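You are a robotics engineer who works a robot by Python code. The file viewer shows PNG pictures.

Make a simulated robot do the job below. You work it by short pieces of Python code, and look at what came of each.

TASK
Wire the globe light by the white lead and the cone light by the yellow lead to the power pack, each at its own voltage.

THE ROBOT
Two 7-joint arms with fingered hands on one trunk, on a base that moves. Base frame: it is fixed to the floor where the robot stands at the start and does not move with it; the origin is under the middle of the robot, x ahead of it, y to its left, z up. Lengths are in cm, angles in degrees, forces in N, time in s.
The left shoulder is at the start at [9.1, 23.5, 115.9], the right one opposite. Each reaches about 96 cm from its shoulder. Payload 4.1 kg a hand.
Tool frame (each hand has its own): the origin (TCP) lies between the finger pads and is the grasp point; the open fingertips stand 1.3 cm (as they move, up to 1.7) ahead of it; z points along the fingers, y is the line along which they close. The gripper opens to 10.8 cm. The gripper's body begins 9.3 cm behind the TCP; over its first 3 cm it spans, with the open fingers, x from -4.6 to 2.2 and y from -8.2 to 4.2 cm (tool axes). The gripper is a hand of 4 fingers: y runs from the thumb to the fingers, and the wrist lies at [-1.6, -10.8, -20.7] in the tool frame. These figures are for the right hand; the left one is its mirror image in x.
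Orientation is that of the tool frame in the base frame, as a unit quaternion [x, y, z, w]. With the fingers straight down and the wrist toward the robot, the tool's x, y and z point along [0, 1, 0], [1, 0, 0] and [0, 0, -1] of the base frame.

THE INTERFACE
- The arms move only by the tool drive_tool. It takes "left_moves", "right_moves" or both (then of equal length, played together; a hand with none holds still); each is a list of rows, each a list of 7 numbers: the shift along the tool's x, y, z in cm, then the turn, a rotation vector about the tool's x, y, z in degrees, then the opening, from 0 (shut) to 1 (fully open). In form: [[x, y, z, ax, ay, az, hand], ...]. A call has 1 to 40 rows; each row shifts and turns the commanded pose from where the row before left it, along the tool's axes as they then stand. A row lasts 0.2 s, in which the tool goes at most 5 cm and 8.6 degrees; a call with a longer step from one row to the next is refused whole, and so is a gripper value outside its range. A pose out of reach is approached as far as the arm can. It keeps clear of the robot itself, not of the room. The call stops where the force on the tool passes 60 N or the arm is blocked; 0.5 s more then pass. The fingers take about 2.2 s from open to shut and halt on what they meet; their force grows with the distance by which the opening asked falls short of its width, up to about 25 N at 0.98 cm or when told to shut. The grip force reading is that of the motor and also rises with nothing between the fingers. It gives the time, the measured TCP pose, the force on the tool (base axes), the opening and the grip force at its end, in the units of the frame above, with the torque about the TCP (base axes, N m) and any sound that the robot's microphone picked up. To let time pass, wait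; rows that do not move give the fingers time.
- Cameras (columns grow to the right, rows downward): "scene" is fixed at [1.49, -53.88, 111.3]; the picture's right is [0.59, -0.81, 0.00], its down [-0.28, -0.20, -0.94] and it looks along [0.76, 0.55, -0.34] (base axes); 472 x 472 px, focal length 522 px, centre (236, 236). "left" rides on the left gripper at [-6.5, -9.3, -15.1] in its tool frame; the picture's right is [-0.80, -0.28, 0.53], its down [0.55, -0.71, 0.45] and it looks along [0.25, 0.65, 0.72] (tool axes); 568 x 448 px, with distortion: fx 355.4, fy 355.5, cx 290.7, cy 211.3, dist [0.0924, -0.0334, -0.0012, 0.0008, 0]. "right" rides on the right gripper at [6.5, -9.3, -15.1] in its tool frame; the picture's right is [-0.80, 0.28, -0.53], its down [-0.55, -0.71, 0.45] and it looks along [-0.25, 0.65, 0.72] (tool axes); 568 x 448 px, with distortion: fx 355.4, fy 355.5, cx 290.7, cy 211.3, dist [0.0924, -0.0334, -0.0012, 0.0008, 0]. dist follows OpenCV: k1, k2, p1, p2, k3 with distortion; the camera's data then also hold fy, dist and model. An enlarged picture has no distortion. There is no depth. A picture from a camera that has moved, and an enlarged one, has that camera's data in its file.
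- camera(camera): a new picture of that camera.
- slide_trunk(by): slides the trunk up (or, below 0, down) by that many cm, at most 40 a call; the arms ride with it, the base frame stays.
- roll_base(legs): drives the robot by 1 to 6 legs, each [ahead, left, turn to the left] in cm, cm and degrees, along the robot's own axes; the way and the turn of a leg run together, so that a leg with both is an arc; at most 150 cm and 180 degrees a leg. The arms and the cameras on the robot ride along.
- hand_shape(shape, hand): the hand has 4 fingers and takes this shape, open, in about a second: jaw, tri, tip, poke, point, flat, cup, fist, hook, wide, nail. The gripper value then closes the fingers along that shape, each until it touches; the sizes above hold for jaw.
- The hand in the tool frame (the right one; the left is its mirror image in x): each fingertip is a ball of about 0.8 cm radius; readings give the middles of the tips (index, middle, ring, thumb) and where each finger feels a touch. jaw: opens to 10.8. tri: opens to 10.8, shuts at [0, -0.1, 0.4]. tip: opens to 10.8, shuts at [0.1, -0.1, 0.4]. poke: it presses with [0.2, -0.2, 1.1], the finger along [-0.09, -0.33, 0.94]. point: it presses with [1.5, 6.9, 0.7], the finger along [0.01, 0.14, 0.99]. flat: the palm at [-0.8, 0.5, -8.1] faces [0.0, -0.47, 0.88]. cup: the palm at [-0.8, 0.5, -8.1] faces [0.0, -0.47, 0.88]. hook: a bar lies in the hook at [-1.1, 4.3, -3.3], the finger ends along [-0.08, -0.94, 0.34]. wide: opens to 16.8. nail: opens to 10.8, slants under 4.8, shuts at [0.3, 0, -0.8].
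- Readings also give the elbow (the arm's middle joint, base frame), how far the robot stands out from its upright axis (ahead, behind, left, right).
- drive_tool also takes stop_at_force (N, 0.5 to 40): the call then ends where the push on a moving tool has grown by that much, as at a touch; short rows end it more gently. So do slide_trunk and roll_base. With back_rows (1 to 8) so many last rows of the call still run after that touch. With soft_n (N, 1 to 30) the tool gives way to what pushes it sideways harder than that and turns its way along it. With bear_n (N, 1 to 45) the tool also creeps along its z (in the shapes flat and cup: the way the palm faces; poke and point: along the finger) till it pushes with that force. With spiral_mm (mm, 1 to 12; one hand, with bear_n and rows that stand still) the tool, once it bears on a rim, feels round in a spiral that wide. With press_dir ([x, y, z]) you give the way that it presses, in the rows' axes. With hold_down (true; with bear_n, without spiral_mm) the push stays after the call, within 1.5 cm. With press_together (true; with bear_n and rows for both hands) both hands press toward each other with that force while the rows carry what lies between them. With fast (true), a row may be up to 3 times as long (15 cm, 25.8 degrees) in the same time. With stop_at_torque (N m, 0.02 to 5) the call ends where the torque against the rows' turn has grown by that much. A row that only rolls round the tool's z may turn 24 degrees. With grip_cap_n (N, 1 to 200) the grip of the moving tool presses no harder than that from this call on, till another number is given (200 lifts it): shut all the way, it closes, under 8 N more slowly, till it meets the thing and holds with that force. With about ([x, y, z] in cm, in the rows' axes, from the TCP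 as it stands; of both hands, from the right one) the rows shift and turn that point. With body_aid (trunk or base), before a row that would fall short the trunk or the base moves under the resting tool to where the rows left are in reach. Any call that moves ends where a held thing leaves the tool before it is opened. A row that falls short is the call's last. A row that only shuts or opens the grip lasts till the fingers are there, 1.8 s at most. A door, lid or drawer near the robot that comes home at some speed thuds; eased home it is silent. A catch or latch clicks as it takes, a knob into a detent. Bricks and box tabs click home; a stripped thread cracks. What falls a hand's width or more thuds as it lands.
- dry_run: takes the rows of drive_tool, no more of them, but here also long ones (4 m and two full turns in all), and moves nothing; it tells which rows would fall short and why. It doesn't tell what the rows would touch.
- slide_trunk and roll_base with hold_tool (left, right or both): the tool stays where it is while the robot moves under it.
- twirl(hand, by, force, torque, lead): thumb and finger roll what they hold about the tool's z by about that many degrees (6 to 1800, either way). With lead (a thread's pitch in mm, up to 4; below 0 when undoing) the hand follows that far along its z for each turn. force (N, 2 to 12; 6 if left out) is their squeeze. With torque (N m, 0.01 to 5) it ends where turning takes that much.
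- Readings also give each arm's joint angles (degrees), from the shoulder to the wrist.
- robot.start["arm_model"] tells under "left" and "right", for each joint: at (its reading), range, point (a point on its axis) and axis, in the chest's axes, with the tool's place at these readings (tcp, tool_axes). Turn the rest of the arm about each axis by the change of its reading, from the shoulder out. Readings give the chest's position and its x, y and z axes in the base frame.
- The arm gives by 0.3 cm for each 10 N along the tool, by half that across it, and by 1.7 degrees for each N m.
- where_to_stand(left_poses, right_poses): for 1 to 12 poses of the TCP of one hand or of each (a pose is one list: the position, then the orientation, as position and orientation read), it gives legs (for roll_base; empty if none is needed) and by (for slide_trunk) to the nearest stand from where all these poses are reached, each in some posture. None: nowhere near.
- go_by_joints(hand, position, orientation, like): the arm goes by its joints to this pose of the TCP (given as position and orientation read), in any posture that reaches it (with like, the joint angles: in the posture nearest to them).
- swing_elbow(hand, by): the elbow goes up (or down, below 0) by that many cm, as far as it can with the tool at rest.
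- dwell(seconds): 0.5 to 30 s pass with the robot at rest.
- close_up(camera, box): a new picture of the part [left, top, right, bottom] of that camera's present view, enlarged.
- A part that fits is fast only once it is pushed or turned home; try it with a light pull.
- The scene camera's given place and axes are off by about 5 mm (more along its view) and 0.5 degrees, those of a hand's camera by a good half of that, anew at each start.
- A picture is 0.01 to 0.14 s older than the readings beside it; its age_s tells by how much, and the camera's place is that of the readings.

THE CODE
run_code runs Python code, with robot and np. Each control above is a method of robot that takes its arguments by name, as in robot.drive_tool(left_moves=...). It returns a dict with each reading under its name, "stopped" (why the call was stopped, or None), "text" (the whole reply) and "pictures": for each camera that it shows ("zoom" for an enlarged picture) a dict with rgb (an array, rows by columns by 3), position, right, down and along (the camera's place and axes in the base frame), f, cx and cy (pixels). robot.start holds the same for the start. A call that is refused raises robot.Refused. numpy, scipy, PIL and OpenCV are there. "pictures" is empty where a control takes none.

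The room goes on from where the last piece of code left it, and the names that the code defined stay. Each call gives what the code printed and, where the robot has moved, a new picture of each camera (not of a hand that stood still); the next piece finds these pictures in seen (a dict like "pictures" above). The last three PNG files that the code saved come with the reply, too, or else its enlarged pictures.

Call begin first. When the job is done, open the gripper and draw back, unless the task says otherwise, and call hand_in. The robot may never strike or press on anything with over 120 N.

Request:
begin()

```text
The code runs in /workdir/runs/start0.
clock: 0.0
left_position: [57.15, 13.16, 104.86]
left_orientation: [0.707, 0.707, -0.001, -0.001]
left_force: [0.9, 0.0, 0.1]
left_torque: [0.02, -0.01, -0.02]
left_gripper_width: 10.75
left_gripper_force: 0.0
left_shape: jaw
left_fingertips: [[-0.9, 6.05, 0.37], [1.02, 6.13, 0.41], [2.84, 6.25, 0.0], [0.7, -6.06, 0.22]]
left_joint angles: [74.8, 57.9, -55.4, 135.2, 61.0, -98.2, 87.3]
left_elbow: [39.17, 47.38, 116.69]
right_position: [50.04, -33.89, 107.12]
right_orientation: [0.707, 0.707, 0.0, -0.001]
right_force: [-0.5, 0.7, 0.1]
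right_torque: [0.0, 0.02, -0.03]
right_gripper_width: 10.77
right_gripper_force: 0.1
right_shape: jaw
right_fingertips: [[0.9, 6.12, 0.44], [-1.11, 6.23, 0.45], [-2.79, 6.15, -0.06], [-0.72, -6.13, 0.15]]
right_joint angles: [39.3, 84.3, -7.8, 121.0, -101.5, 88.9, -137.4]
right_elbow: [20.33, -60.21, 115.7]
trunk travel left (down, up): [-65.0, 29.0]
robot x, y, heading: [0.04, 0.25, 0.1]
stands out: [65.3, 28.9, 54.4, 68.0]
chest position: [0.36, -0.11, 114.21]
chest axes: [[1.0, 0.0, -0.0036], [0.0, 1.0, 0.0009], [0.0036, -0.0009, 1.0]]
at 0 s; pictures: scene, right, left
```

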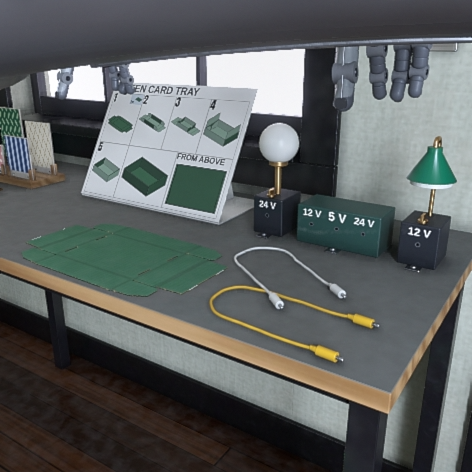

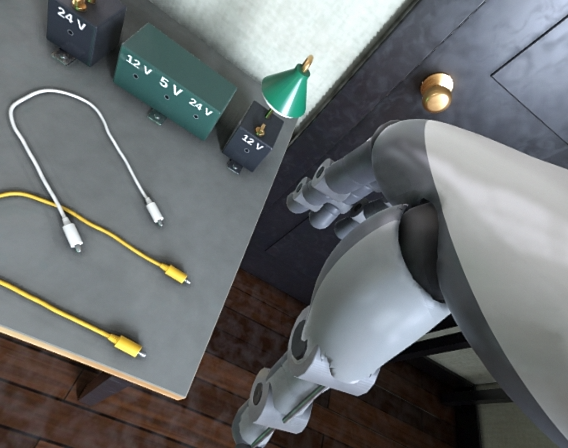

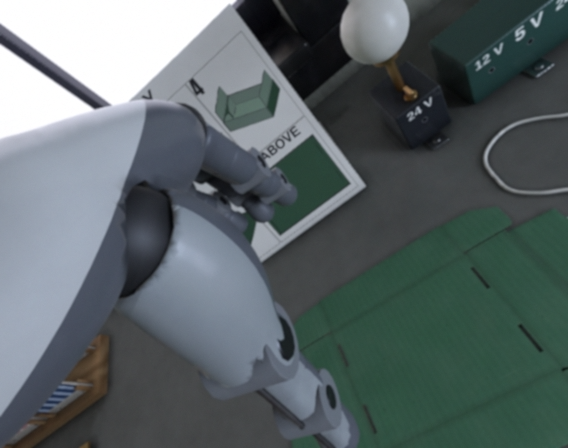

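```python
print(robot.start.keys())
for k,v in robot.start['pictures'].items():
    print(k,{a:b for a,b in v.items() if a!='rgb'})
import json
print(json.dumps(robot.start['arm_model']))
r=robot.close_up(camera='scene',box=[240,170,460,290])
r=robot.close_up(camera='scene',box=[250,250,400,380])
r=robot.close_up(camera='right',box=[40,0,300,200])
```

```text
dict_keys(['stopped', 'text', 'clock', 'left_position', 'left_orientation', 'left_force', 'left_torque', 'left_gripper_width', 'left_gripper_force', 'left_shape', 'left_fingertips', 'left_joint angles', 'left_elbow', 'right_position', 'right_orientation', 'right_force', 'right_torque', 'right_gripper_width', 'right_gripper_force', 'right_shape', 'right_fingertips', 'right_joint angles', 'right_elbow', 'trunk travel left (down, up)', 'robot x, y, heading', 'stands out', 'chest position', 'chest axes', 'pictures', 'arm_model'])
scene {'position': array([  1.49, -53.88, 111.3 ]), 'right': array([ 0.5902, -0.8072,  0.    ]), 'down': array([-0.2783, -0.2035, -0.9387]), 'along': array([ 0.7577,  0.554 , -0.3448]), 'f': 522.0, 'cx': 236.0, 'cy': 236.0, 'age_s': 0.104}
right {'position': array([ 40.75, -27.22, 122.38]), 'right': array([ 0.2825, -0.7989,  0.5309]), 'down': array([-0.7071, -0.5474, -0.4476]), 'along': array([ 0.6482, -0.249 , -0.7196]), 'f': 355.4, 'cx': 290.7, 'cy': 211.3, 'fy': 355.5, 'dist': array([ 0.0924, -0.0334, -0.0012,  0.0008,  0.    ]), 'model': 'radial', 'age_s': 0.042}
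left {'position': array([ 47.74,   6.54, 119.81]), 'right': array([-0.2825, -0.798 , -0.5323]), 'down': array([-0.7063,  0.5485, -0.4475]), 'along': array([ 0.6491,  0.2496, -0.7186]), 'f': 355.4, 'cx': 290.7, 'cy': 211.3, 'fy': 355.5, 'dist': array([ 0.0924, -0.0334, -0.0012,  0.0008,  0.    ]), 'model': 'radial', 'age_s': 0.044}
{"left": {"at": [74.77, 57.87, -55.43, 135.23, 60.96, -98.23, 87.33], "range": [[-66.0, 170.0], [-23.0, 147.0], [-147.0, 147.0], [2.0, 144.0], [-164.0, 164.0], [-115.0, 115.0], [-172.0, 172.0]], "point": [[6.59, 16.67, 0.04], [8.69, 23.55, 1.57], [17.09, 31.38, 1.62], [38.8, 47.39, 2.39], [41.39, 36.86, 4.37], [45.44, 14.98, 11.52], [48.77, 14.97, 7.15]], "axis": [[0.001, -0.9556, -0.2947], [0.2594, -0.2843, 0.923], [-0.7317, -0.6817, -0.0043], [0.1441, -0.1485, -0.9784], [0.0502, 0.9885, -0.1426], [-0.7941, -0.0471, -0.606], [-0.6067, 0.0008, 0.7949]], "slides": [false, false, false, false, false, false, false], "tcp": [56.39, 13.34, -9.11], "tool_axes": [[0.0, 1.0, -0.0009], [1.0, 0.0, 0.0061], [0.0061, -0.0009, -1.0]]}, "right": {"at": [39.28, 84.28, -7.83, 121.04, -101.53, 88.88, -137.37], "range": [[-66.0, 170.0], [-23.0, 147.0], [-147.0, 147.0], [2.0, 144.0], [-164.0, 164.0], [-115.0, 115.0], [-172.0, 172.0]], "point": [[6.59, -16.47, 0.07], [7.97, -23.68, 0.55], [10.8, -34.81, 0.39], [20.07, -60.13, 1.57], [28.41, -55.25, 6.88], [38.29, -35.25, 13.85], [41.63, -35.25, 9.48]], "axis": [[-0.0011, -0.9551, 0.2964], [-0.7719, -0.1876, -0.6074], [0.2465, -0.9691, -0.0139], [-0.4753, -0.1334, 0.8696], [0.5966, 0.6776, 0.43], [-0.5386, 0.7353, -0.4114], [0.6065, -0.0007, -0.7951]], "slides": [false, false, false, false, false, false, false], "tcp": [49.24, -33.64, -6.78], "tool_axes": [[-0.0001, 1.0, -0.0009], [1.0, 0.0001, 0.0059], [0.0059, -0.0009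, -1.0]]}}
at 0 s; pictures: 002_zoom.png, 003_zoom.png, 004_zoom.png
```

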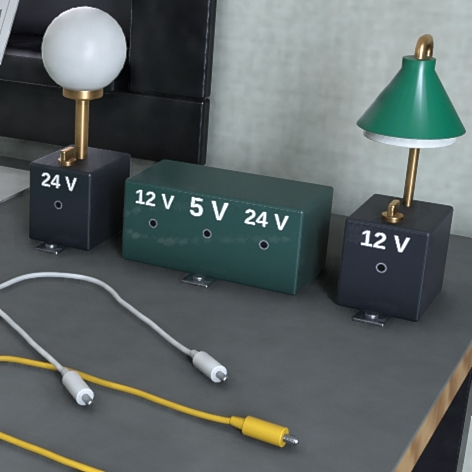

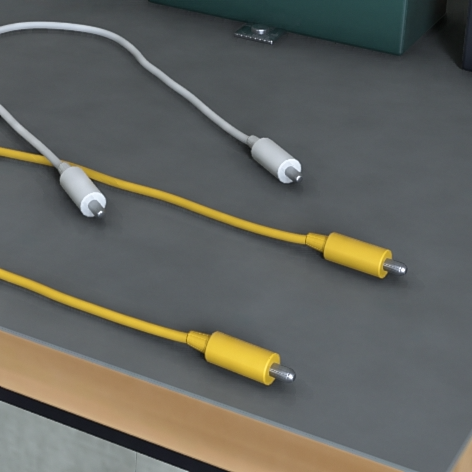

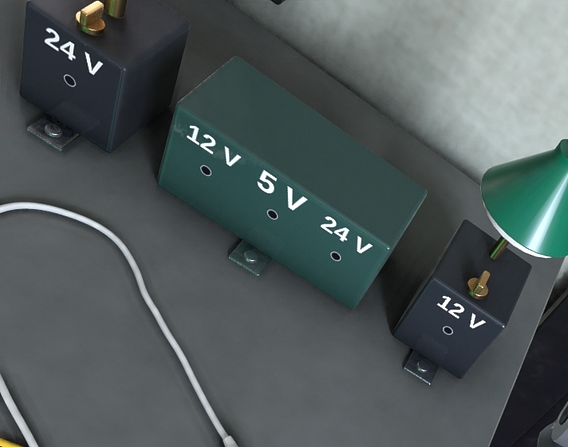

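```python
import cv2, numpy as np
from scipy.spatial.transform import Rotation as Rot
from PIL import Image, ImageDraw
np.set_printoptions(precision=2,suppress=True,linewidth=150)
def ray(p,u,v):
    if p.get('dist') is not None and np.any(p['dist']):
        K=np.array([[p['f'],0,p['cx']],[0,p.get('fy',p['f']),p['cy']],[0,0,1]])
        x,y=cv2.undistortPoints(np.array([[[u,v]]],float),K,np.array(p['dist'],float))[0,0]
    else:
        x=(u-p['cx'])/p['f'];y=(v-p['cy'])/p.get('fy',p['f'])
    d=np.array(p['along'])+x*np.array(p['right'])+y*np.array(p['down'])
    return np.array(p['position'],float),d/np.linalg.norm(d)
def proj(p,X):
    X=np.array(X,float)-p['position']
    c=np.array([X@p['right'],X@p['down'],X@p['along']])
    if p.get('dist') is not None and np.any(p['dist']):
        K=np.array([[p['f'],0,p['cx']],[0,p.get('fy',p['f']),p['cy']],[0,0,1]])
        return cv2.projectPoints(c[None],np.zeros(3),np.zeros(3),K,np.array(p['dist'],float))[0][0,0]
    return np.array([p['cx']+p['f']*c[0]/c[2],p['cy']+p.get('fy',p['f'])*c[1]/c[2]])
def tri(*rays):
    A=np.zeros((3,3));b=np.zeros(3)
    for o,d in rays:
        M=np.eye(3)-np.outer(d,d);A+=M;b+=M@o
    X=np.linalg.solve(A,b)
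    return X,[round(float(np.linalg.norm(np.cross(X-o,d))),2) for o,d in rays]
def onz(r,z):
    o,d=r;return o+d*(z-o[2])/d[2]
S0=robot.start['pictures']
zs1=robot.close_up(camera='scene',box=[240,170,460,290])['pictures']['zoom']
zs2=robot.close_up(camera='scene',box=[250,250,400,380])['pictures']['zoom']
zr1=robot.close_up(camera='right',box=[40,0,300,200])['pictures']['zoom']
zr2=robot.close_up(camera='right',box=[0,170,240,380])['pictures']['zoom']
print({a:b for a,b in zs1.items() if a!='rgb'})
for n,a,b in [('globe',(58,205),(69.5,80.5)),('p12',(153,223),(206,170.5)),('p5',(207,233.5),(272,214)),('p24',(263.5,244.5),(335,256.5)),('cone',(381,268),(448,330)),('screw',(200,277),(249,256))]:
    print(n,tri(ray(zs1,*a),ray(zr1,*b)))
```

```text
{'position': array([  1.49, -53.88, 111.3 ]), 'right': array([ 0.59, -0.81,  0.  ]), 'down': array([-0.28, -0.2 , -0.94]), 'along': array([ 0.76,  0.55, -0.34]), 'f': 1120.0, 'cx': -8.6, 'cy': 248.9, 'age_s': 0.104}
globe (array([83.04, -1.84, 80.07]), [0.1, 0.1])
p12 (array([ 83.44, -11.3 ,  80.16]), [0.08, 0.08])
p5 (array([ 83.74, -16.21,  80.13]), [0.05, 0.05])
p24 (array([ 83.87, -21.18,  80.18]), [0.05, 0.05])
cone (array([ 84.51, -30.57,  80.08]), [0.07, 0.07])
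screw (array([ 82.61, -16.26,  76.56]), [0.05, 0.05])
at 0 s; pictures: 006_zoom.png, 007_zoom.png, 008_zoom.png
```

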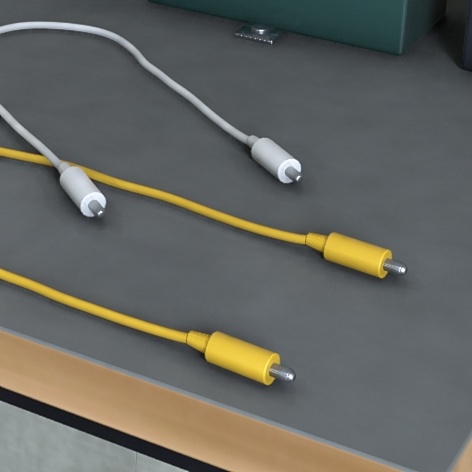

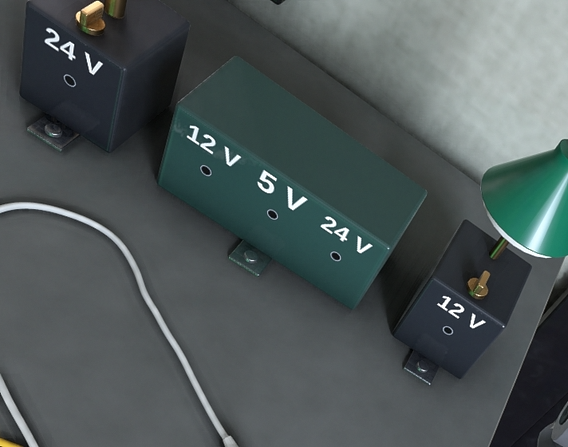

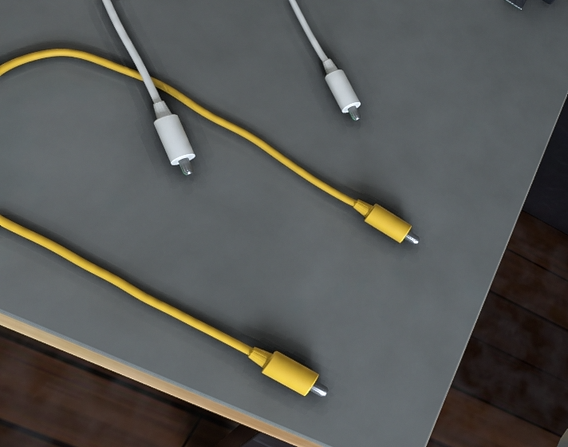

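```python
for n,a,b in [('W1 tip',(101,212),(188,173)),('W1 front',(93,205),(183,159)),('W1 rear',(70,177),(166,119)),('W2 tip',(297,179),(356,119)),('W2 front',(290,171),(350,105)),('W2 rear',(260,148),(334,73)),
 ('Y1 tip',(406,270),(418,241)),('Y1 front',(385,263),(405,233)),('Y1 rear',(329,246),(371,213)),('Y2 tip',(295,376),(326,393)),('Y2 front',(272,368),(311,384)),('Y2 rear',(212,346),(269,362))]:
    print(n,tri(ray(zs2,*a),ray(zr2,*b)))
# top view
def topview(p,z,x0=40,x1=100,y0=-45,y1=15,s=14):
    xs=np.arange(x1,x0,-1/s);ys=np.arange(y1,y0,-1/s)
    X,Y=np.meshgrid(xs,ys,indexing='ij')
    P=np.stack([X,Y,np.full_like(X,z)],-1)-p['position']
    c=np.stack([P@p['right'],P@p['down'],P@p['along']],-1)
    x=c[...,0]/c[...,2];y=c[...,1]/c[...,2]
    if p.get('dist') is not None and np.any(p['dist']):
        k1,k2,p1,p2,k3=p['dist'];r2=x*x+y*y;f=1+k1*r2+k2*r2*r2
        x,y=x*f+2*p1*x*y+p2*(r2+2*x*x),y*f+p1*(r2+2*y*y)+2*p2*x*y
    u=p['cx']+p['f']*x;v=p['cy']+p.get('fy',p['f'])*y
    im=cv2.remap(np.ascontiguousarray(p['rgb']).astype(np.uint8),u.astype(np.float32),v.astype(np.float32),cv2.INTER_LINEAR)
    im=Image.fromarray(im);d=ImageDraw.Draw(im)
    for x in range(int(np.ceil(x0/5)*5),int(x1)+1,5):
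        d.line([(0,(x1-x)*s),(im.size[0],(x1-x)*s)],fill=(255,80,80),width=1) if x%10==0 else None
        d.text((2,(x1-x)*s),str(x),fill=(255,255,0))
    for y in range(int(np.ceil(y0/5)*5),int(y1)+1,5):
        d.line([((y1-y)*s,0),((y1-y)*s,im.size[1])],fill=(255,80,80),width=1) if y%10==0 else None
        d.text(((y1-y)*s,2),str(y),fill=(255,255,0))
    return im
topview(S0['right'],76.5).save('t1.png');topview(S0['scene'],76.5).save('t2.png')
```

```text
W1 tip (array([ 58.  , -20.64,  76.68]), [0.05, 0.05])
W1 front (array([ 58.57, -19.91,  76.57]), [0.09, 0.09])
W1 rear (array([ 59.96, -17.85,  76.79]), [0.13, 0.13])
W2 tip (array([ 66.22, -26.28,  76.66]), [0.08, 0.08])
W2 front (array([ 66.97, -25.52,  76.53]), [0.03, 0.03])
W2 rear (array([ 68.21, -23.46,  76.68]), [0.13, 0.13])
Y1 tip (array([ 61.2 , -33.55,  76.66]), [0.07, 0.07])
Y1 front (array([ 61.23, -32.61,  76.66]), [0.07, 0.07])
Y1 rear (array([ 61.21, -30.16,  76.68]), [0.13, 0.13])
Y2 tip (array([ 51.23, -33.2 ,  76.68]), [0.06, 0.06])
Y2 front (array([ 51.29, -32.26,  76.63]), [0.08, 0.08])
Y2 rear (array([ 51.32, -29.76,  76.64]), [0.11, 0.11])
at 0 s; pictures: t1.png, t2.png
```

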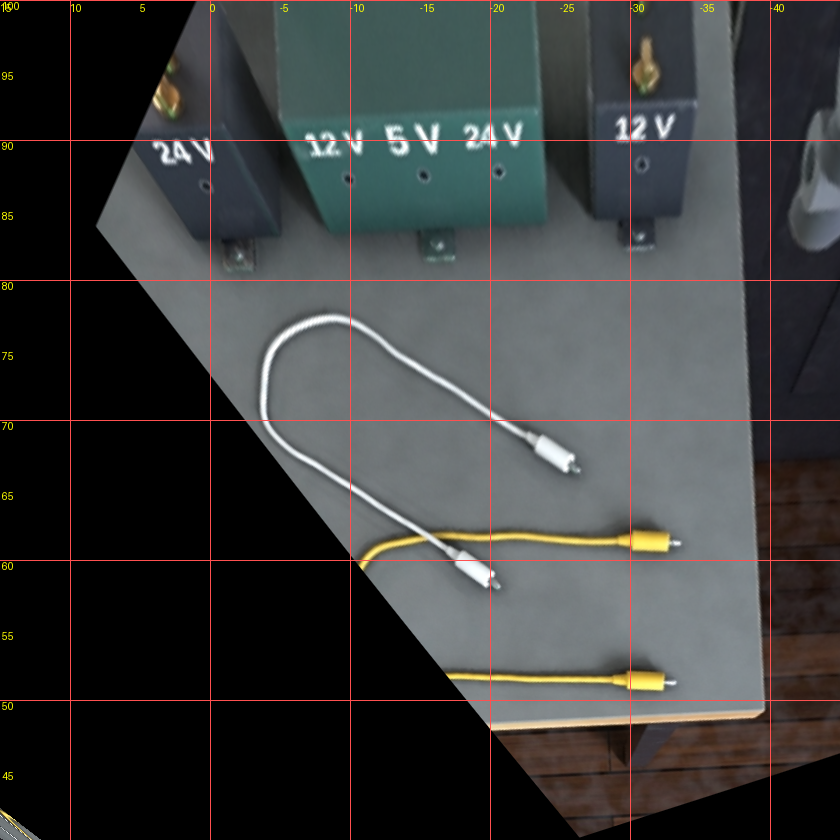

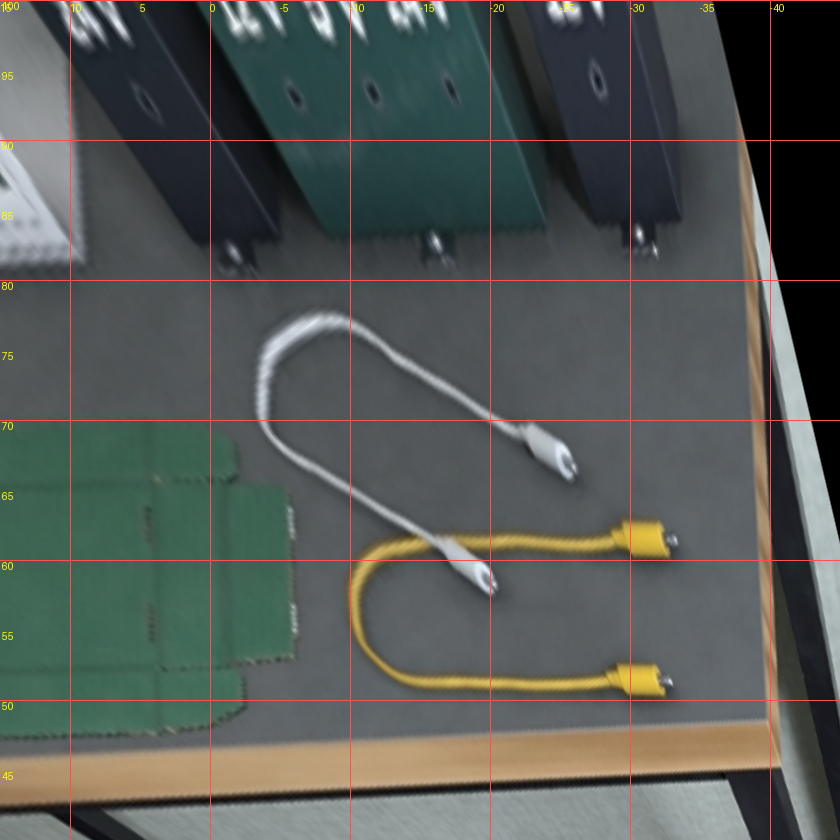

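```python
for sh in ['nail','tip']:
    r=robot.hand_shape(shape=sh,hand='right')
    print(sh,r['right_fingertips'],r['right_gripper_width'])
    for g in [0.45,0.3,0.2,0.12]:
        r=robot.drive_tool(right_moves=[[0,0,0,0,0,0,g]]*2)
        print(g,r['right_fingertips'],r['right_gripper_width'])
    robot.close_up(camera='scene',box=[290,20,450,180])
print(r['text'])
```

```text
nail [[0.14, 6.05, 0.28], [-0.99, -0.36, -4.57], [-2.71, -0.79, -5.64], [-0.72, -6.13, 0.15]] 10.0
0.45 [[-0.02, 3.18, -0.68], [-1.03, -0.37, -5.16], [-2.69, -0.83, -5.92], [-0.22, -3.34, -0.84]] 4.89
0.3 [[0.27, 2.31, -0.77], [-1.03, -0.37, -5.16], [-2.72, -0.68, -6.06], [-0.06, -2.53, -1.0]] 3.34
0.2 [[0.17, 1.81, -0.79], [-0.86, -0.33, -5.02], [-2.7, -0.81, -5.96], [-0.03, -1.9, -0.92]] 2.15
0.12 [[0.21, 1.48, -0.72], [-0.77, -0.39, -5.12], [-2.7, -0.81, -5.96], [0.09, -1.5, -0.93]] 1.22
tip [[0.03, 6.0, 0.43], [-0.77, -0.39, -5.12], [-2.7, -0.81, -5.96], [-0.67, -5.97, 0.27]] 9.94
0.45 [[0.0, 3.08, 0.49], [-0.77, -0.39, -5.12], [-2.7, -0.81, -5.96], [-0.39, -3.23, 0.34]] 4.82
0.3 [[0.03, 2.39, 0.44], [-0.77, -0.39, -5.12], [-2.71, -0.78, -5.92], [-0.26, -2.43, 0.23]] 3.35
0.2 [[-0.04, 1.83, 0.54], [-0.77, -0.39, -5.12], [-2.68, -0.75, -6.04], [-0.04, -1.9, 0.33]] 1.83
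0.12 [[0.13, 1.37, 0.5], [-0.77, -0.39, -5.12], [-2.68, -0.75, -6.04], [0.05, -1.46, 0.3]] 1.33
clock: 14.3
left_position: [57.28, 13.21, 104.89]
left_orientation: [0.707, 0.707, 0.0, -0.001]
left_force: [-0.4, 0.2, 0.1]
left_mean force: [-0.43, 0.22, 0.37]
left_torque: [0.02, -0.03, 0.01]
left_gripper_width: 10.75
left_gripper_force: 0.1
left_shape: jaw
left_fingertips: [[-0.9, 6.05, 0.37], [1.02, 6.13, 0.41], [2.84, 6.25, 0.0], [0.7, -6.06, 0.22]]
left_joint angles: [74.8, 57.8, -55.4, 135.1, 61.0, -98.2, 87.2]
left_elbow: [39.08, 47.49, 116.62]
right_position: [49.87, -33.7, 107.3]
right_orientation: [0.707, 0.707, 0.0, -0.002]
right_force: [0.6, -0.3, 1.0]
right_mean force: [0.13, -0.12, 0.03]
right_torque: [-0.01, 0.02, 0.0]
right_gripper_width: 1.33
right_gripper_force: 0.0
right_shape: tip
right_fingertips: [[0.13, 1.37, 0.5], [-0.77, -0.39, -5.12], [-2.68, -0.75, -6.04], [0.05, -1.46, 0.3]]
right_joint angles: [39.5, 84.3, -7.8, 121.2, -101.3, 89.1, -137.1]
right_elbow: [20.33, -60.21, 115.7]
right joints allow a turn about the tool's z of: [320.0, -20.0]
trunk travel left (down, up): [-65.0, 29.0]
robot x, y, heading: [0.04, 0.25, 0.1]
stands out: [65.4, 28.9, 54.4, 68.0]
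chest position: [0.35, -0.11, 114.21]
chest axes: [[1.0, 0.0, -0.0035], [0.0, 1.0, 0.0009], [0.0035, -0.0009, 1.0]]
at 14 s; pictures: scene, right, 014_zoom.png, 020_zoom.png
```

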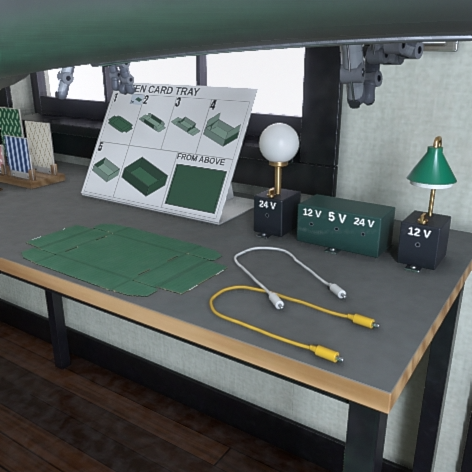

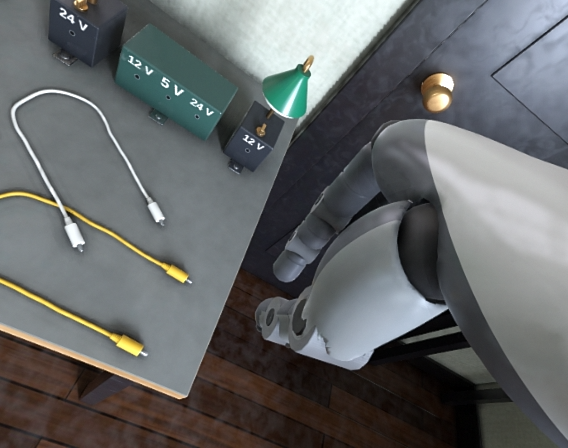

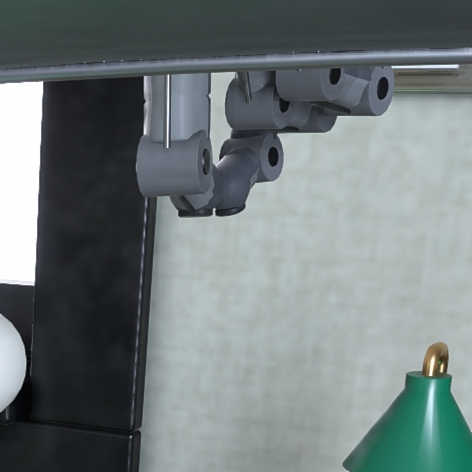

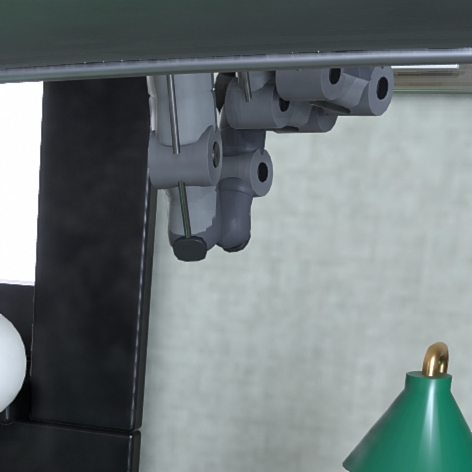

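```python
za=robot.close_up(camera='scene',box=[380,125,472,275])['pictures']['zoom']
zb=robot.close_up(camera='right',box=[200,40,340,180])['pictures']['zoom']
zc=robot.close_up(camera='left',box=[360,20,568,170])['pictures']['zoom']
AM=robot.start['arm_model']
def fk(hand,q,chest=None):
    m=AM[hand];R=np.eye(3);t=np.zeros(3);pts=[]
    for i in range(7):
        a=np.array(m['axis'][i]);a/=np.linalg.norm(a);p=np.array(m['point'][i])
        pts.append(R@p+t)
        Ri=Rot.from_rotvec(a*np.radians(q[i]-m['at'][i])).as_matrix()
        t=t+R@(p-Ri@p);R=R@Ri
    P=R@np.array(m['tcp'])+t;T=R@np.array(m['tool_axes']).T
    if chest is None: chest=(np.array(robot.start['chest position']),np.array(robot.start['chest axes']).T)
    c,C=chest
    return C@P+c,C@T,[C@x+c for x in pts]
print(fk('right',r['right_joint angles'])[:2])
```

```text
(array([ 49.44, -33.62, 107.35]), array([[ 0.,  1.,  0.],
       [ 1., -0.,  0.],
       [ 0.,  0., -1.]]))
at 14 s; pictures: 022_zoom.png, 023_zoom.png, 024_zoom.png
```

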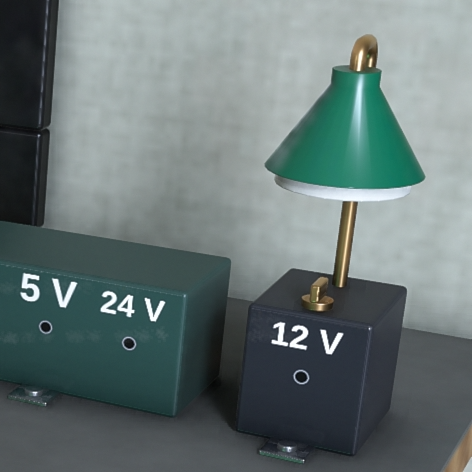

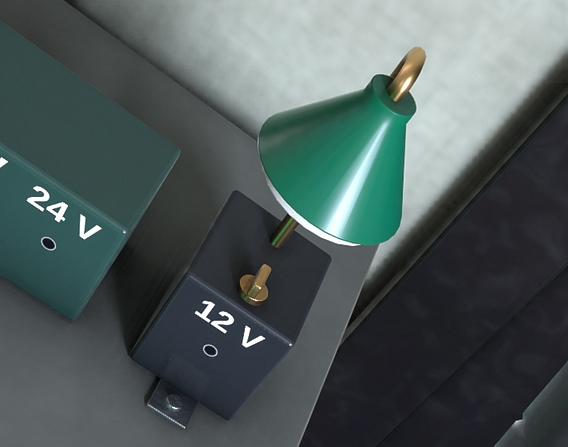

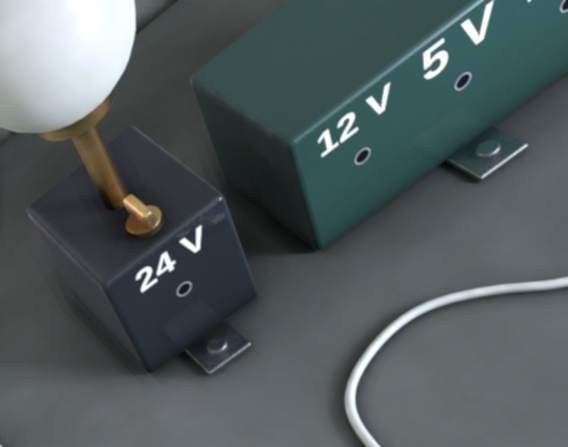

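```python
print('shade top',tri(ray(za,356,68),ray(zb,393,95)))
print('rim centre',tri(ray(za,345,174),ray(zb,331,178)))
print('knob',tri(ray(za,319,283),ray(zb,260,277)))
print('top corners',tri(ray(za,247,305),ray(zb,185,270)),tri(ray(za,369,325),ray(zb,293,343)))
print('bottom corners',tri(ray(za,237,430),ray(zb,131,355)),tri(ray(za,355,456),ray(zb,229,422)))
print('pack corner',tri(ray(za,183,293),ray(zb,126,231)),tri(ray(za,175,415),ray(zb,76,319)))
print('globe sock',tri(ray(zs1,58,205),ray(zr1,69.5,80.5),ray(zc,184,289)))
print('p12 sock',tri(ray(zs1,153,223),ray(zr1,206,170.5),ray(zc,362.5,156)))
print('rim radius',(425-265)/2/za['f']*((np.array([86,-30.5,90])-za['position'])@za['along']))
from scipy.optimize import least_squares
def RB(head,tilt=45):
    # right hand, plug pointing to heading (deg), ring-finger side
    h=np.radians(head);t=np.radians(tilt)
    f=np.array([np.cos(h),np.sin(h),0]);up=np.array([0,0,1.])
    z=f*np.sin(t)-up*np.cos(t);y=np.cross(up,f);x=np.cross(y,z)
    return np.stack([x,y,z],1)
def ik(hand,P,T,q0,chest=None,w=0.02):
    rg=np.array(AM[hand]['range']);mid=rg.mean(1);half=(rg[:,1]-rg[:,0])/2
    def res(q):
        p,t,_=fk(hand,q,chest)
        return np.r_[p-P,np.degrees(Rot.from_matrix(t@T.T).as_rotvec())*0.5,w*10*((q-mid)/half)**3]
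    s=least_squares(res,np.clip(q0,rg[:,0]+1,rg[:,1]-1),bounds=(rg[:,0],rg[:,1]))
    return s.x,np.linalg.norm(res(s.x)[:6])
q=np.array(r['right_joint angles'])
for n,P,h in [('Y1',[61,-31.3,77],-90),('W2',[67.6,-24.5,77],-122),('mid',[70,-15,90],-60),('globe',[81.5,-2,80],3),('p24',[82.5,-21,80],3),('cone',[83,-30.5,80],3)]:
    q,e=ik('right',np.array(P),RB(h),q)
    print(n,q,round(e,2),'elbow',fk('right',q)[2][3])
```

```text
shade top (array([ 87.8 , -30.3 ,  95.84]), [0.06, 0.06])
rim centre (array([ 88.24, -30.35,  90.24]), [0.03, 0.03])
knob (array([ 85.83, -30.39,  84.87]), [0.07, 0.07])
top corners (array([ 84.62, -27.21,  83.37]), [0.0, 0.0]) (array([ 84.77, -33.51,  83.52]), [0.02, 0.02])
bottom corners (array([ 84.73, -27.4 ,  76.17]), [0.01, 0.01]) (array([ 84.74, -33.71,  76.25]), [0.03, 0.03])
pack corner (array([ 84.14, -23.89,  83.55]), [0.05, 0.05]) (array([ 84.37, -24.03,  76.37]), [0.03, 0.03])
globe sock (array([82.72, -2.24, 80.52]), [0.38, 0.08, 0.45])
p12 sock (array([ 83.08, -11.63,  80.65]), [0.39, 0.11, 0.48])
rim radius 4.106896548365497
Y1 [  90.42   43.15 -118.48   99.9  -138.13   81.39 -100.05] 0.0 elbow [ 44.78 -37.29 119.36]
W2 [  88.18   23.19 -115.52   55.92 -110.31   89.06 -106.86] 0.0 elbow [ 47.44 -25.2  114.14]
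mid [ 104.84   39.1  -111.9    97.86 -135.19   65.67 -123.54] 0.0 elbow [ 44.75 -31.75 128.15]
globe [  94.06   26.01 -121.38   58.56 -145.96  -10.65 -154.61] 0.0 elbow [ 47.39 -26.   118.44]
p24 [  89.43   41.44 -123.63   56.45 -150.27  -26.44 -158.79] 0.0 elbow [ 45.1  -36.66 118.23]
cone [  85.91   44.9  -125.91   46.8  -151.61  -38.61 -158.64] 0.0 elbow [ 43.99 -39.48 116.61]
at 14 s; pictures: none, as the robot has not moved
```

```python
def pose(r,hand):
    return np.array(r[hand+'_position'],float),Rot.from_quat(r[hand+'_orientation']).as_matrix()
LAST={'r':r}
CMD={h:pose(r,h) for h in ['left','right']}
CMD['right']=(np.array([49.95,-33.8,107.2]),RB(-90,0))
CMD['left']=(np.array([57.2,13.2,104.87]),RB(-90,0))
GRIP={'left':1.0,'right':0.12}
def mkrows(P0,T0,P1,T1,g0,g1,step=3.0,astep=6.0,n=None):
    rv=Rot.from_matrix(T0.T@T1).as_rotvec()
    if n is None: n=max(1,int(np.ceil(max(np.linalg.norm(P1-P0)/step,np.degrees(np.linalg.norm(rv))/astep))))
    rows=[];T=T0.copy()
    for i in range(n):
        d=T.T@((P1-P0)/n)
        rows.append([*map(float,d),*map(float,np.degrees(rv/n)),float(g1)])
        T=T@Rot.from_rotvec(rv/n).as_matrix()
    return rows
def brief(r,hand):
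    P,T=pose(r,hand)
    print(hand,'P',P,'cmd-err',P-CMD[hand][0],'ang-err',np.degrees(Rot.from_matrix(T@CMD[hand][1].T).as_rotvec()),'F',r.get(hand+'_mean force',r[hand+'_force']),'w',r[hand+'_gripper_width'],'gf',r[hand+'_gripper_force'],'stopped',r['stopped'])
    print('   q',r[hand+'_joint angles'],'elbow',r[hand+'_elbow'])
def move(hand,P=None,T=None,g=None,step=3.0,astep=6.0,dry=False,n=None,tail=0,quiet=False,**kw):
    P0,T0=CMD[hand]
    P=P0 if P is None else np.array(P,float);T=T0 if T is None else T
    g=GRIP[hand] if g is None else g
    rows=mkrows(P0,T0,P,T,GRIP[hand],g,step,astep,n)+[[0,0,0,0,0,0,float(g)]]*tail
    if dry:
        print(robot.dry_run(**{hand+'_moves':rows})['text']);return
    r=robot.drive_tool(**{hand+'_moves':rows},**kw)
    GRIP[hand]=g;LAST['r']=r
    CMD[hand]=(P,T)
    if not quiet or r['stopped']: brief(r,hand)
    if r['stopped']: CMD[hand]=pose(r,hand)
    return r
move('right',[67.6,-24.5,85],RB(-122),0.3,dry=True)
```

```text
every row is in reach
right fingertips at the last pose, as now bent (base frame): [[68.6, -25.4, 84.6], [68.7, -21.7, 89.2], [68.1, -22.0, 91.1], [66.1, -23.8, 84.8]]
at 14 s; pictures: scene
```

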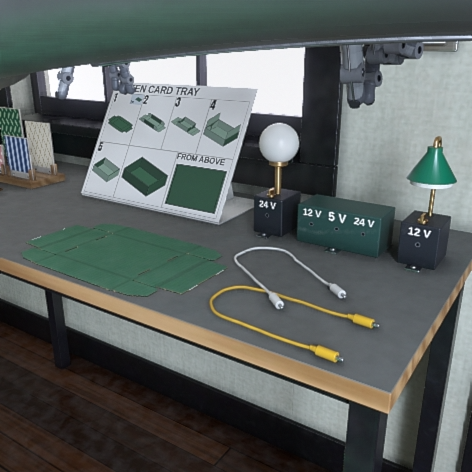

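```python
VIEWS=[]
def snap(cam,box=None,name=None):
    r=robot.close_up(camera=cam,box=[int(round(b)) for b in box]) if box is not None else robot.camera(camera=cam)
    p=r['pictures']['zoom' if box is not None else cam]
    p['cam']=cam;p['cmd']={h:(CMD[h][0].copy(),CMD[h][1].copy()) for h in CMD}
    p['r']={k:v for k,v in LAST['r'].items() if k!='pictures'}
    VIEWS.append(p)
    return p
r=move('right',[62,-27,95],RB(-105,30),0.3)
snap('right')
r=move('right',[67.6,-24.5,85],RB(-122),0.3)
print(r['text'])
```

```text
right P [ 62.   -27.18  95.17] cmd-err [ 0.   -0.18  0.17] ang-err [-0.09  0.17 -0.11] F [0.0, 0.2, 0.3] w 3.05 gf 0.0 stopped None
   q [79.2, 56.6, -69.7, 104.3, -131.3, 105.8, -117.7] elbow [39.94, -45.69, 118.87]
right P [ 67.41 -24.78  84.84] cmd-err [-0.19 -0.28 -0.16] ang-err [ 0.04  0.18 -0.17] F [0.2, -0.5, 1.0] w 3.05 gf 0.0 stopped None
   q [87.7, 33.0, -96.1, 67.6, -122.8, 103.8, -111.7] elbow [47.08, -30.92, 116.3]
clock: 18.7
left_position: [57.16, 13.25, 104.82]
left_orientation: [0.707, 0.707, -0.001, -0.001]
left_force: [0.3, 0.3, 0.1]
left_torque: [-0.01, -0.04, 0.0]
left_gripper_width: 10.75
left_gripper_force: 0.0
left_shape: jaw
left_fingertips: [[-0.9, 6.05, 0.37], [1.04, 6.27, 0.39], [2.84, 6.25, 0.0], [0.7, -6.06, 0.22]]
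left_joint angles: [75.5, 58.0, -54.9, 135.2, 62.1, -98.7, 87.3]
left_elbow: [39.14, 47.06, 116.35]
right_position: [67.41, -24.78, 84.84]
right_orientation: [0.808, 0.447, -0.336, 0.184]
right_force: [0.2, -0.5, 1.0]
right_torque: [0.01, -0.02, 0.02]
right_gripper_width: 3.05
right_gripper_force: 0.0
right_shape: tip
right_fingertips: [[0.02, 2.32, 0.4], [-0.77, -0.39, -5.12], [-2.68, -0.75, -6.04], [-0.13, -2.38, 0.3]]
right_joint angles: [87.7, 33.0, -96.1, 67.6, -122.8, 103.8, -111.7]
right_elbow: [47.08, -30.92, 116.3]
right joints allow a turn about the tool's z of: [60.0, -60.0]
trunk travel left (down, up): [-65.0, 29.0]
robot x, y, heading: [0.04, 0.25, 0.1]
stands out: [75.8, 28.9, 54.6, 39.3]
chest position: [0.67, 0.04, 113.6]
chest axes: [[1.0, 0.0001, -0.0048], [-0.0001, 1.0, -0.0004], [0.0048, 0.0004, 1.0]]
at 19 s; pictures: scene, right
```

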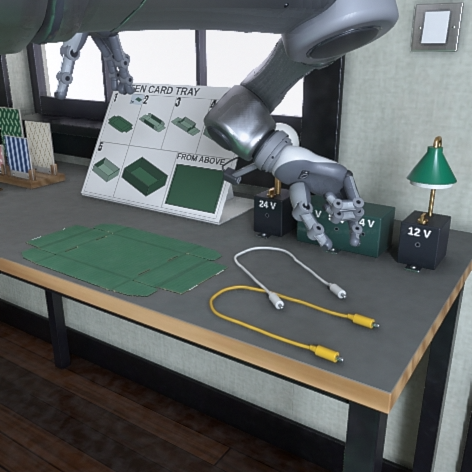

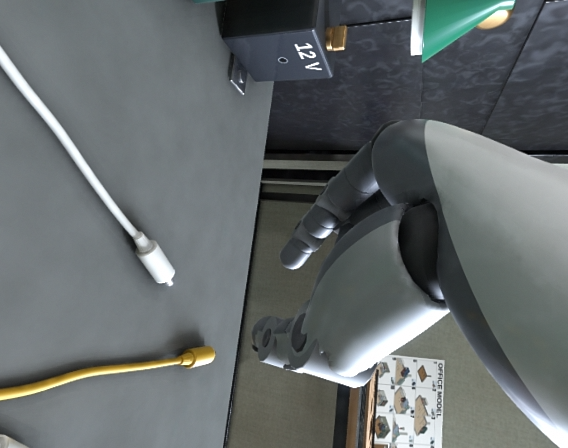

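```python
def zoom_at(cam,X,half=40,ref=None):
    p=ref if ref is not None else robot.camera(camera=cam)['pictures'][cam]
    u,v=proj(p,X);H,W=p['rgb'].shape[:2]
    hw=half*W/H
    u=np.clip(u,hw,W-hw);v=np.clip(v,half,H-half)
    return snap(cam,[u-hw,v-half,u+hw,v+half])
def mark(p,pts,fn,lines=()):
    im=Image.fromarray(np.array(p['rgb']).astype(np.uint8));d=ImageDraw.Draw(im)
    for i,X in enumerate(pts):
        u,v=proj(p,X);d.line([(u-5,v),(u+5,v)],fill=(255,0,0));d.line([(u,v-5),(u,v+5)],fill=(255,0,0));d.text((u+4,v+3),str(i),fill=(255,0,0))
    for a,b in lines:
        d.line([tuple(proj(p,a)),tuple(proj(p,b))],fill=(0,255,255))
    im.save(fn)
def tips(r,hand='right'):
    P,T=pose(r,hand);return [P+T@np.array(t) for t in r[hand+'_fingertips']]
W2=[np.array([66.22,-26.28,76.66]),np.array([66.97,-25.52,76.6]),np.array([68.21,-23.46,76.68])]
a=zoom_at('right',W2[1],45);mark(a,W2,'a.png')
t=tips(LAST['r'])
b=zoom_at('scene',[67.5,-24.5,81],45);mark(b,W2+[t[0],t[3]],'b.png')
c=zoom_at('right',[67.5,-24.5,85],70);mark(c,[t[0],t[3]],'c.png')
```

```text
at 19 s; pictures: a.png, b.png, c.png
```

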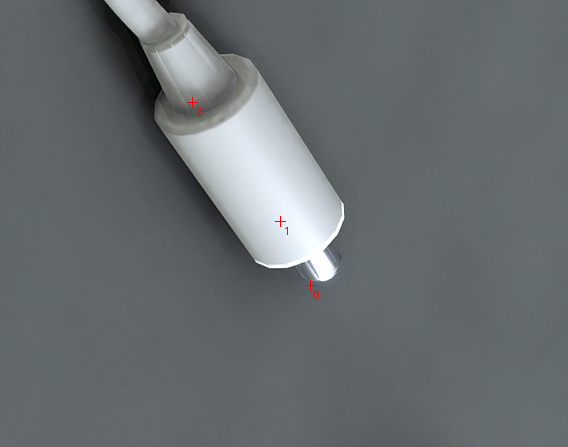

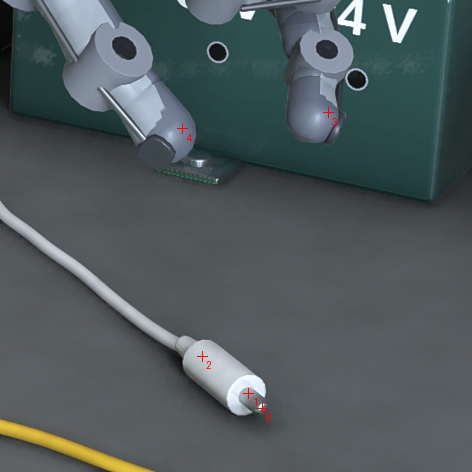

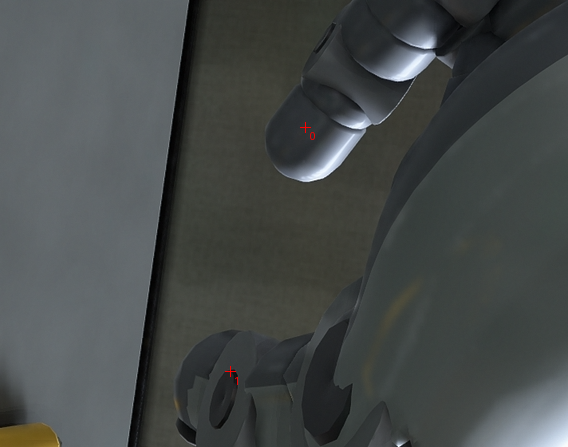

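```python
CMD['right']=(CMD['right'][0]+np.array([-0.08,-0.15,0]),CMD['right'][1])
r=move('right',[68.0,-24.5,79.5],RB(-124),0.26,step=1.5,stop_at_force=6)
a=zoom_at('right',[67.6,-24.5,77.8],60)
t=tips(LAST['r']);print(t)
mark(a,W2+[t[0],t[3]],'a.png')
b=zoom_at('scene',[67.5,-24.5,78],30);mark(b,W2+[t[0],t[3]],'b.png')
```

```text
right P [ 68.   -24.23  79.43] cmd-err [ 0.    0.27 -0.07] ang-err [ 0.13 -0.12  0.3 ] F [0.4, 0.4, 0.2] w 2.75 gf 0.0 stopped None
   q [83.5, 28.4, -97.1, 60.0, -124.3, 100.6, -110.6] elbow [46.93, -29.06, 112.24]
[array([ 69.51, -25.65,  79.15]), array([ 69.37, -21.46,  83.6 ]), array([ 68.68, -21.85,  85.6 ]), array([ 65.95, -23.27,  79.27])]
at 22 s; pictures: scene, right, a.png, b.png
```

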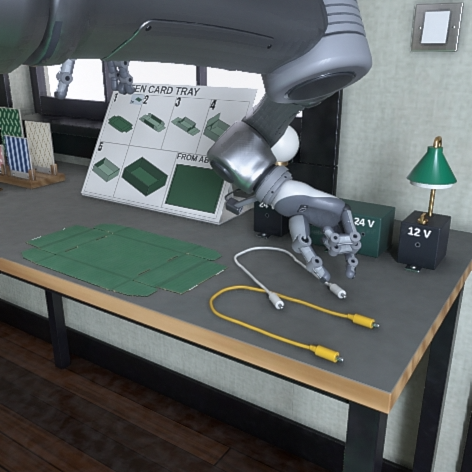

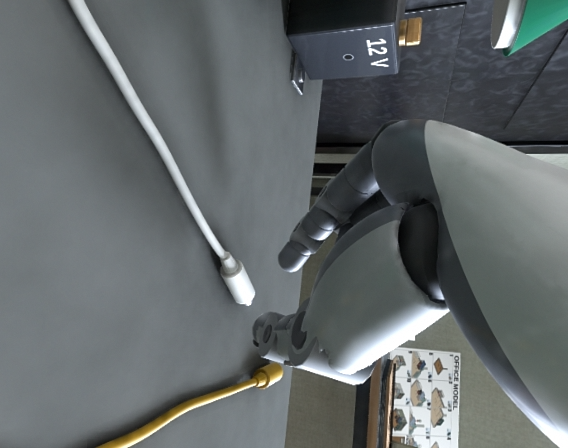

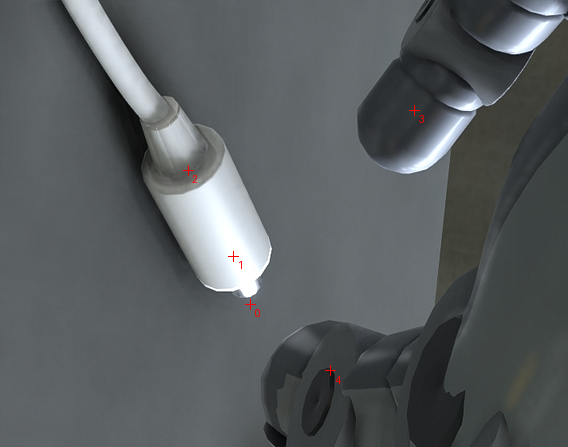

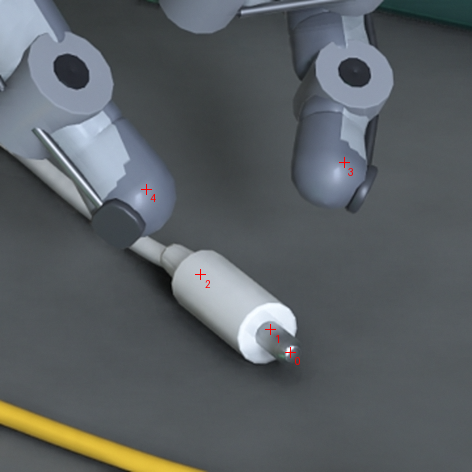

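```python
def with_cmd(p):
    # re-pose a hand picture by the commanded pose rather than the noisy reading
    h=p['cam']
    if h=='scene': return p
    P,T=pose(p['r'],h);Pc,Tc=p['cmd'][h]
    q=dict(p);M=Tc@T.T
    q['position']=Pc+M@(p['position']-P)
    for k in ['right','down','along']: q[k]=M@p[k]
    return q
for p in VIEWS:
    if p['cam']=='right':
        P,T=pose(p['r'],'right');print(T.T@(p['position']-P),T.T@p['along'],p['f'])
a0=[p for p in VIEWS if p['cam']=='right' and p['f']>1700][0]
for n,u0,u1,u2 in [('rear',(205,94),(182,158),(204,281)),('front',(298,232),(238,260),(267,333))]:
    print(n,onz(ray(with_cmd(a0),*u0),76.65),onz(ray(with_cmd(a),*u1),76.65),onz(ray(b,*u2),76.65))
    print(tri(ray(with_cmd(a0),*u0),ray(with_cmd(a),*u1)),tri(ray(with_cmd(a0),*u0),ray(with_cmd(a),*u1),ray(b,u2[0]+21,u2[1]-7)))
```

```text
[  6.55  -9.37 -15.23] [-0.25  0.65  0.72] 355.4
[  6.46  -9.35 -15.32] [-0.25  0.65  0.72] 1780.9
[  6.46  -9.35 -15.32] [-0.25  0.65  0.72] 1146.9
[  6.44  -9.31 -15.1 ] [-0.25  0.65  0.72] 1336.4
rear [ 68.55 -23.58  76.65] [ 68.37 -23.68  76.65] [ 68.04 -23.61  76.65]
(array([ 68.46, -23.26,  76.89]), [0.08, 0.08]) (array([ 68.49, -23.76,  76.6 ]), [0.11, 0.12, 0.09])
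front [ 67.08 -25.77  76.65] [ 66.89 -26.02  76.65] [ 66.71 -25.57  76.65]
(array([ 67.03, -25.24,  77.03]), [0.07, 0.07]) (array([ 67.01, -25.8 ,  76.72]), [0.1, 0.1, 0.05])
at 22 s; pictures: none, as the robot has not moved
```

```python
r=move('right',[67.93,-24.5,77.8],RB(-124.5),0.23,step=0.6,stop_at_force=3)
# creep down in small steps, watching the force
for i in range(10):
    P=CMD['right'][0]+[0,0,-0.15]
    r=move('right',P,None,None,tail=3,quiet=True)
    F=r.get('right_mean force',r['right_force'])
    print(P,r['right_position'],F,[k for k in r if 'touch' in k],[r[k] for k in r if 'touch' in k])
    if F[2]>1.5: break
a=zoom_at('right',[67.6,-24.5,77],60)
b=zoom_at('scene',[67.5,-24.5,77.5],30)
```

```text
right P [ 67.82 -24.21  77.76] cmd-err [-0.11  0.29 -0.04] ang-err [0.06 0.1  0.19] F [0.1, 0.1, 0.4] w 2.47 gf 0.1 stopped None
   q [82.1, 26.9, -97.4, 57.8, -124.7, 99.8, -110.3] elbow [47.06, -28.12, 110.85]
[ 67.93 -24.5   77.65] [67.86, -24.34, 77.49] [0.08, -0.36, 0.38] [] []
[ 67.93 -24.5   77.5 ] [67.79, -24.31, 77.5] [0.16, -0.19, -0.4] [] []
[ 67.93 -24.5   77.35] [67.84, -24.36, 77.22] [-0.03, 0.18, 0.16] [] []
[ 67.93 -24.5   77.2 ] [68.01, -24.26, 77.26] [-0.19, -0.03, 0.31] [] []
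[ 67.93 -24.5   77.05] [68.06, -24.21, 77.21] [-0.4, -0.04, 3.46] ['right_touch'] [[[0.31, 2.21, 1.42], None, None, None]]
at 28 s; pictures: scene, right, 050_zoom.png, 052_zoom.png
```

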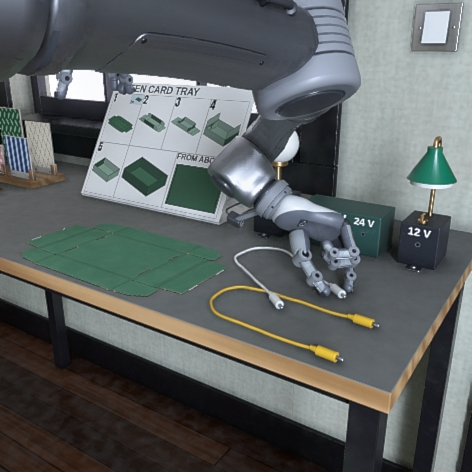

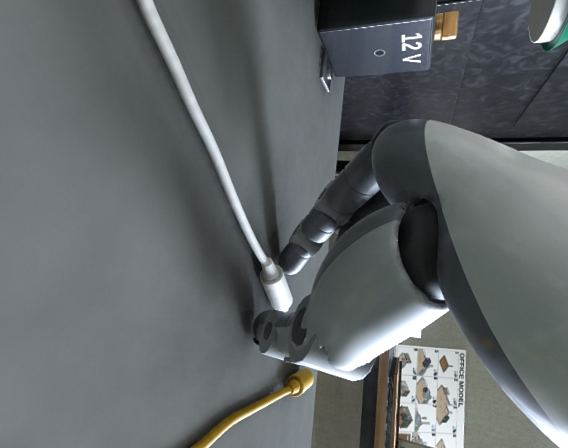

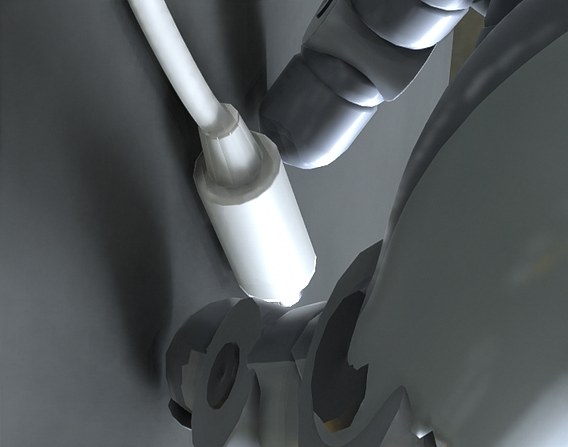

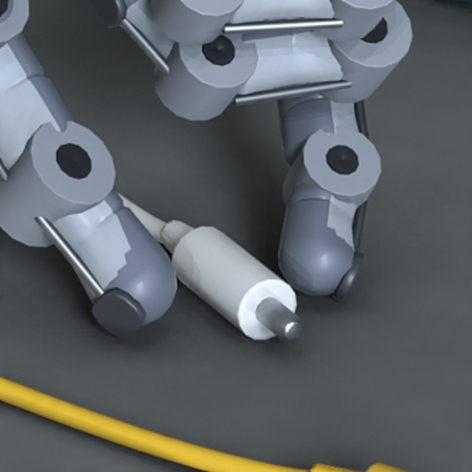

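```python
r=move('right',CMD['right'][0]+[0,0,0.06],None,None,tail=2)
r=move('right',None,None,0.0,tail=4,grip_cap_n=7)
print(r['right_fingertips'],r.get('right_touch'))
b=zoom_at('scene',[67.5,-24.5,77.5],30)
r=move('right',None,None,0.0,tail=4,grip_cap_n=16)
print(r['right_fingertips'],r.get('right_touch'))
a=zoom_at('right',[67.6,-24.5,77],60)
b=zoom_at('scene',[67.5,-24.5,77.5],30)
```

```text
right P [ 67.88 -24.13  77.15] cmd-err [-0.05  0.37  0.04] ang-err [ 0.03 -0.16  0.17] F [-0.5, -0.33, 2.71] w 2.49 gf 0.1 stopped None
   q [81.6, 26.2, -97.6, 56.5, -125.0, 99.3, -110.3] elbow [46.94, -28.12, 110.92]
right P [ 68.13 -24.17  77.24] cmd-err [0.2  0.33 0.13] ang-err [-0.17 -0.02  0.17] F [0.45, -0.54, 4.44] w 0.32 gf 7.4 stopped None
   q [81.7, 26.1, -97.6, 56.4, -125.1, 99.3, -110.4] elbow [47.1, -27.82, 110.7]
[[0.12, 1.11, 0.57], [-0.93, -0.4, -5.64], [-2.64, -0.69, -6.55], [-0.01, -1.1, 0.35]] [[0.19, 0.8, 0.61], None, None, [0.18, -0.74, 0.52]]
right P [ 68.11 -24.18  77.25] cmd-err [0.18 0.32 0.14] ang-err [-0.19  0.02  0.22] F [0.43, -0.9, 5.46] w 0.21 gf 16.1 stopped None
   q [81.7, 26.1, -97.6, 56.4, -125.0, 99.3, -110.5] elbow [47.1, -27.82, 110.7]
[[0.12, 1.11, 0.57], [-0.91, -0.25, -6.31], [-2.71, -0.52, -7.02], [-0.01, -1.1, 0.35]] [[0.17, 0.59, 0.63], None, None, [0.24, -0.6, 0.48]]
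at 32 s; pictures: scene, right, 057_zoom.png, 060_zoom.png, 062_zoom.png
```

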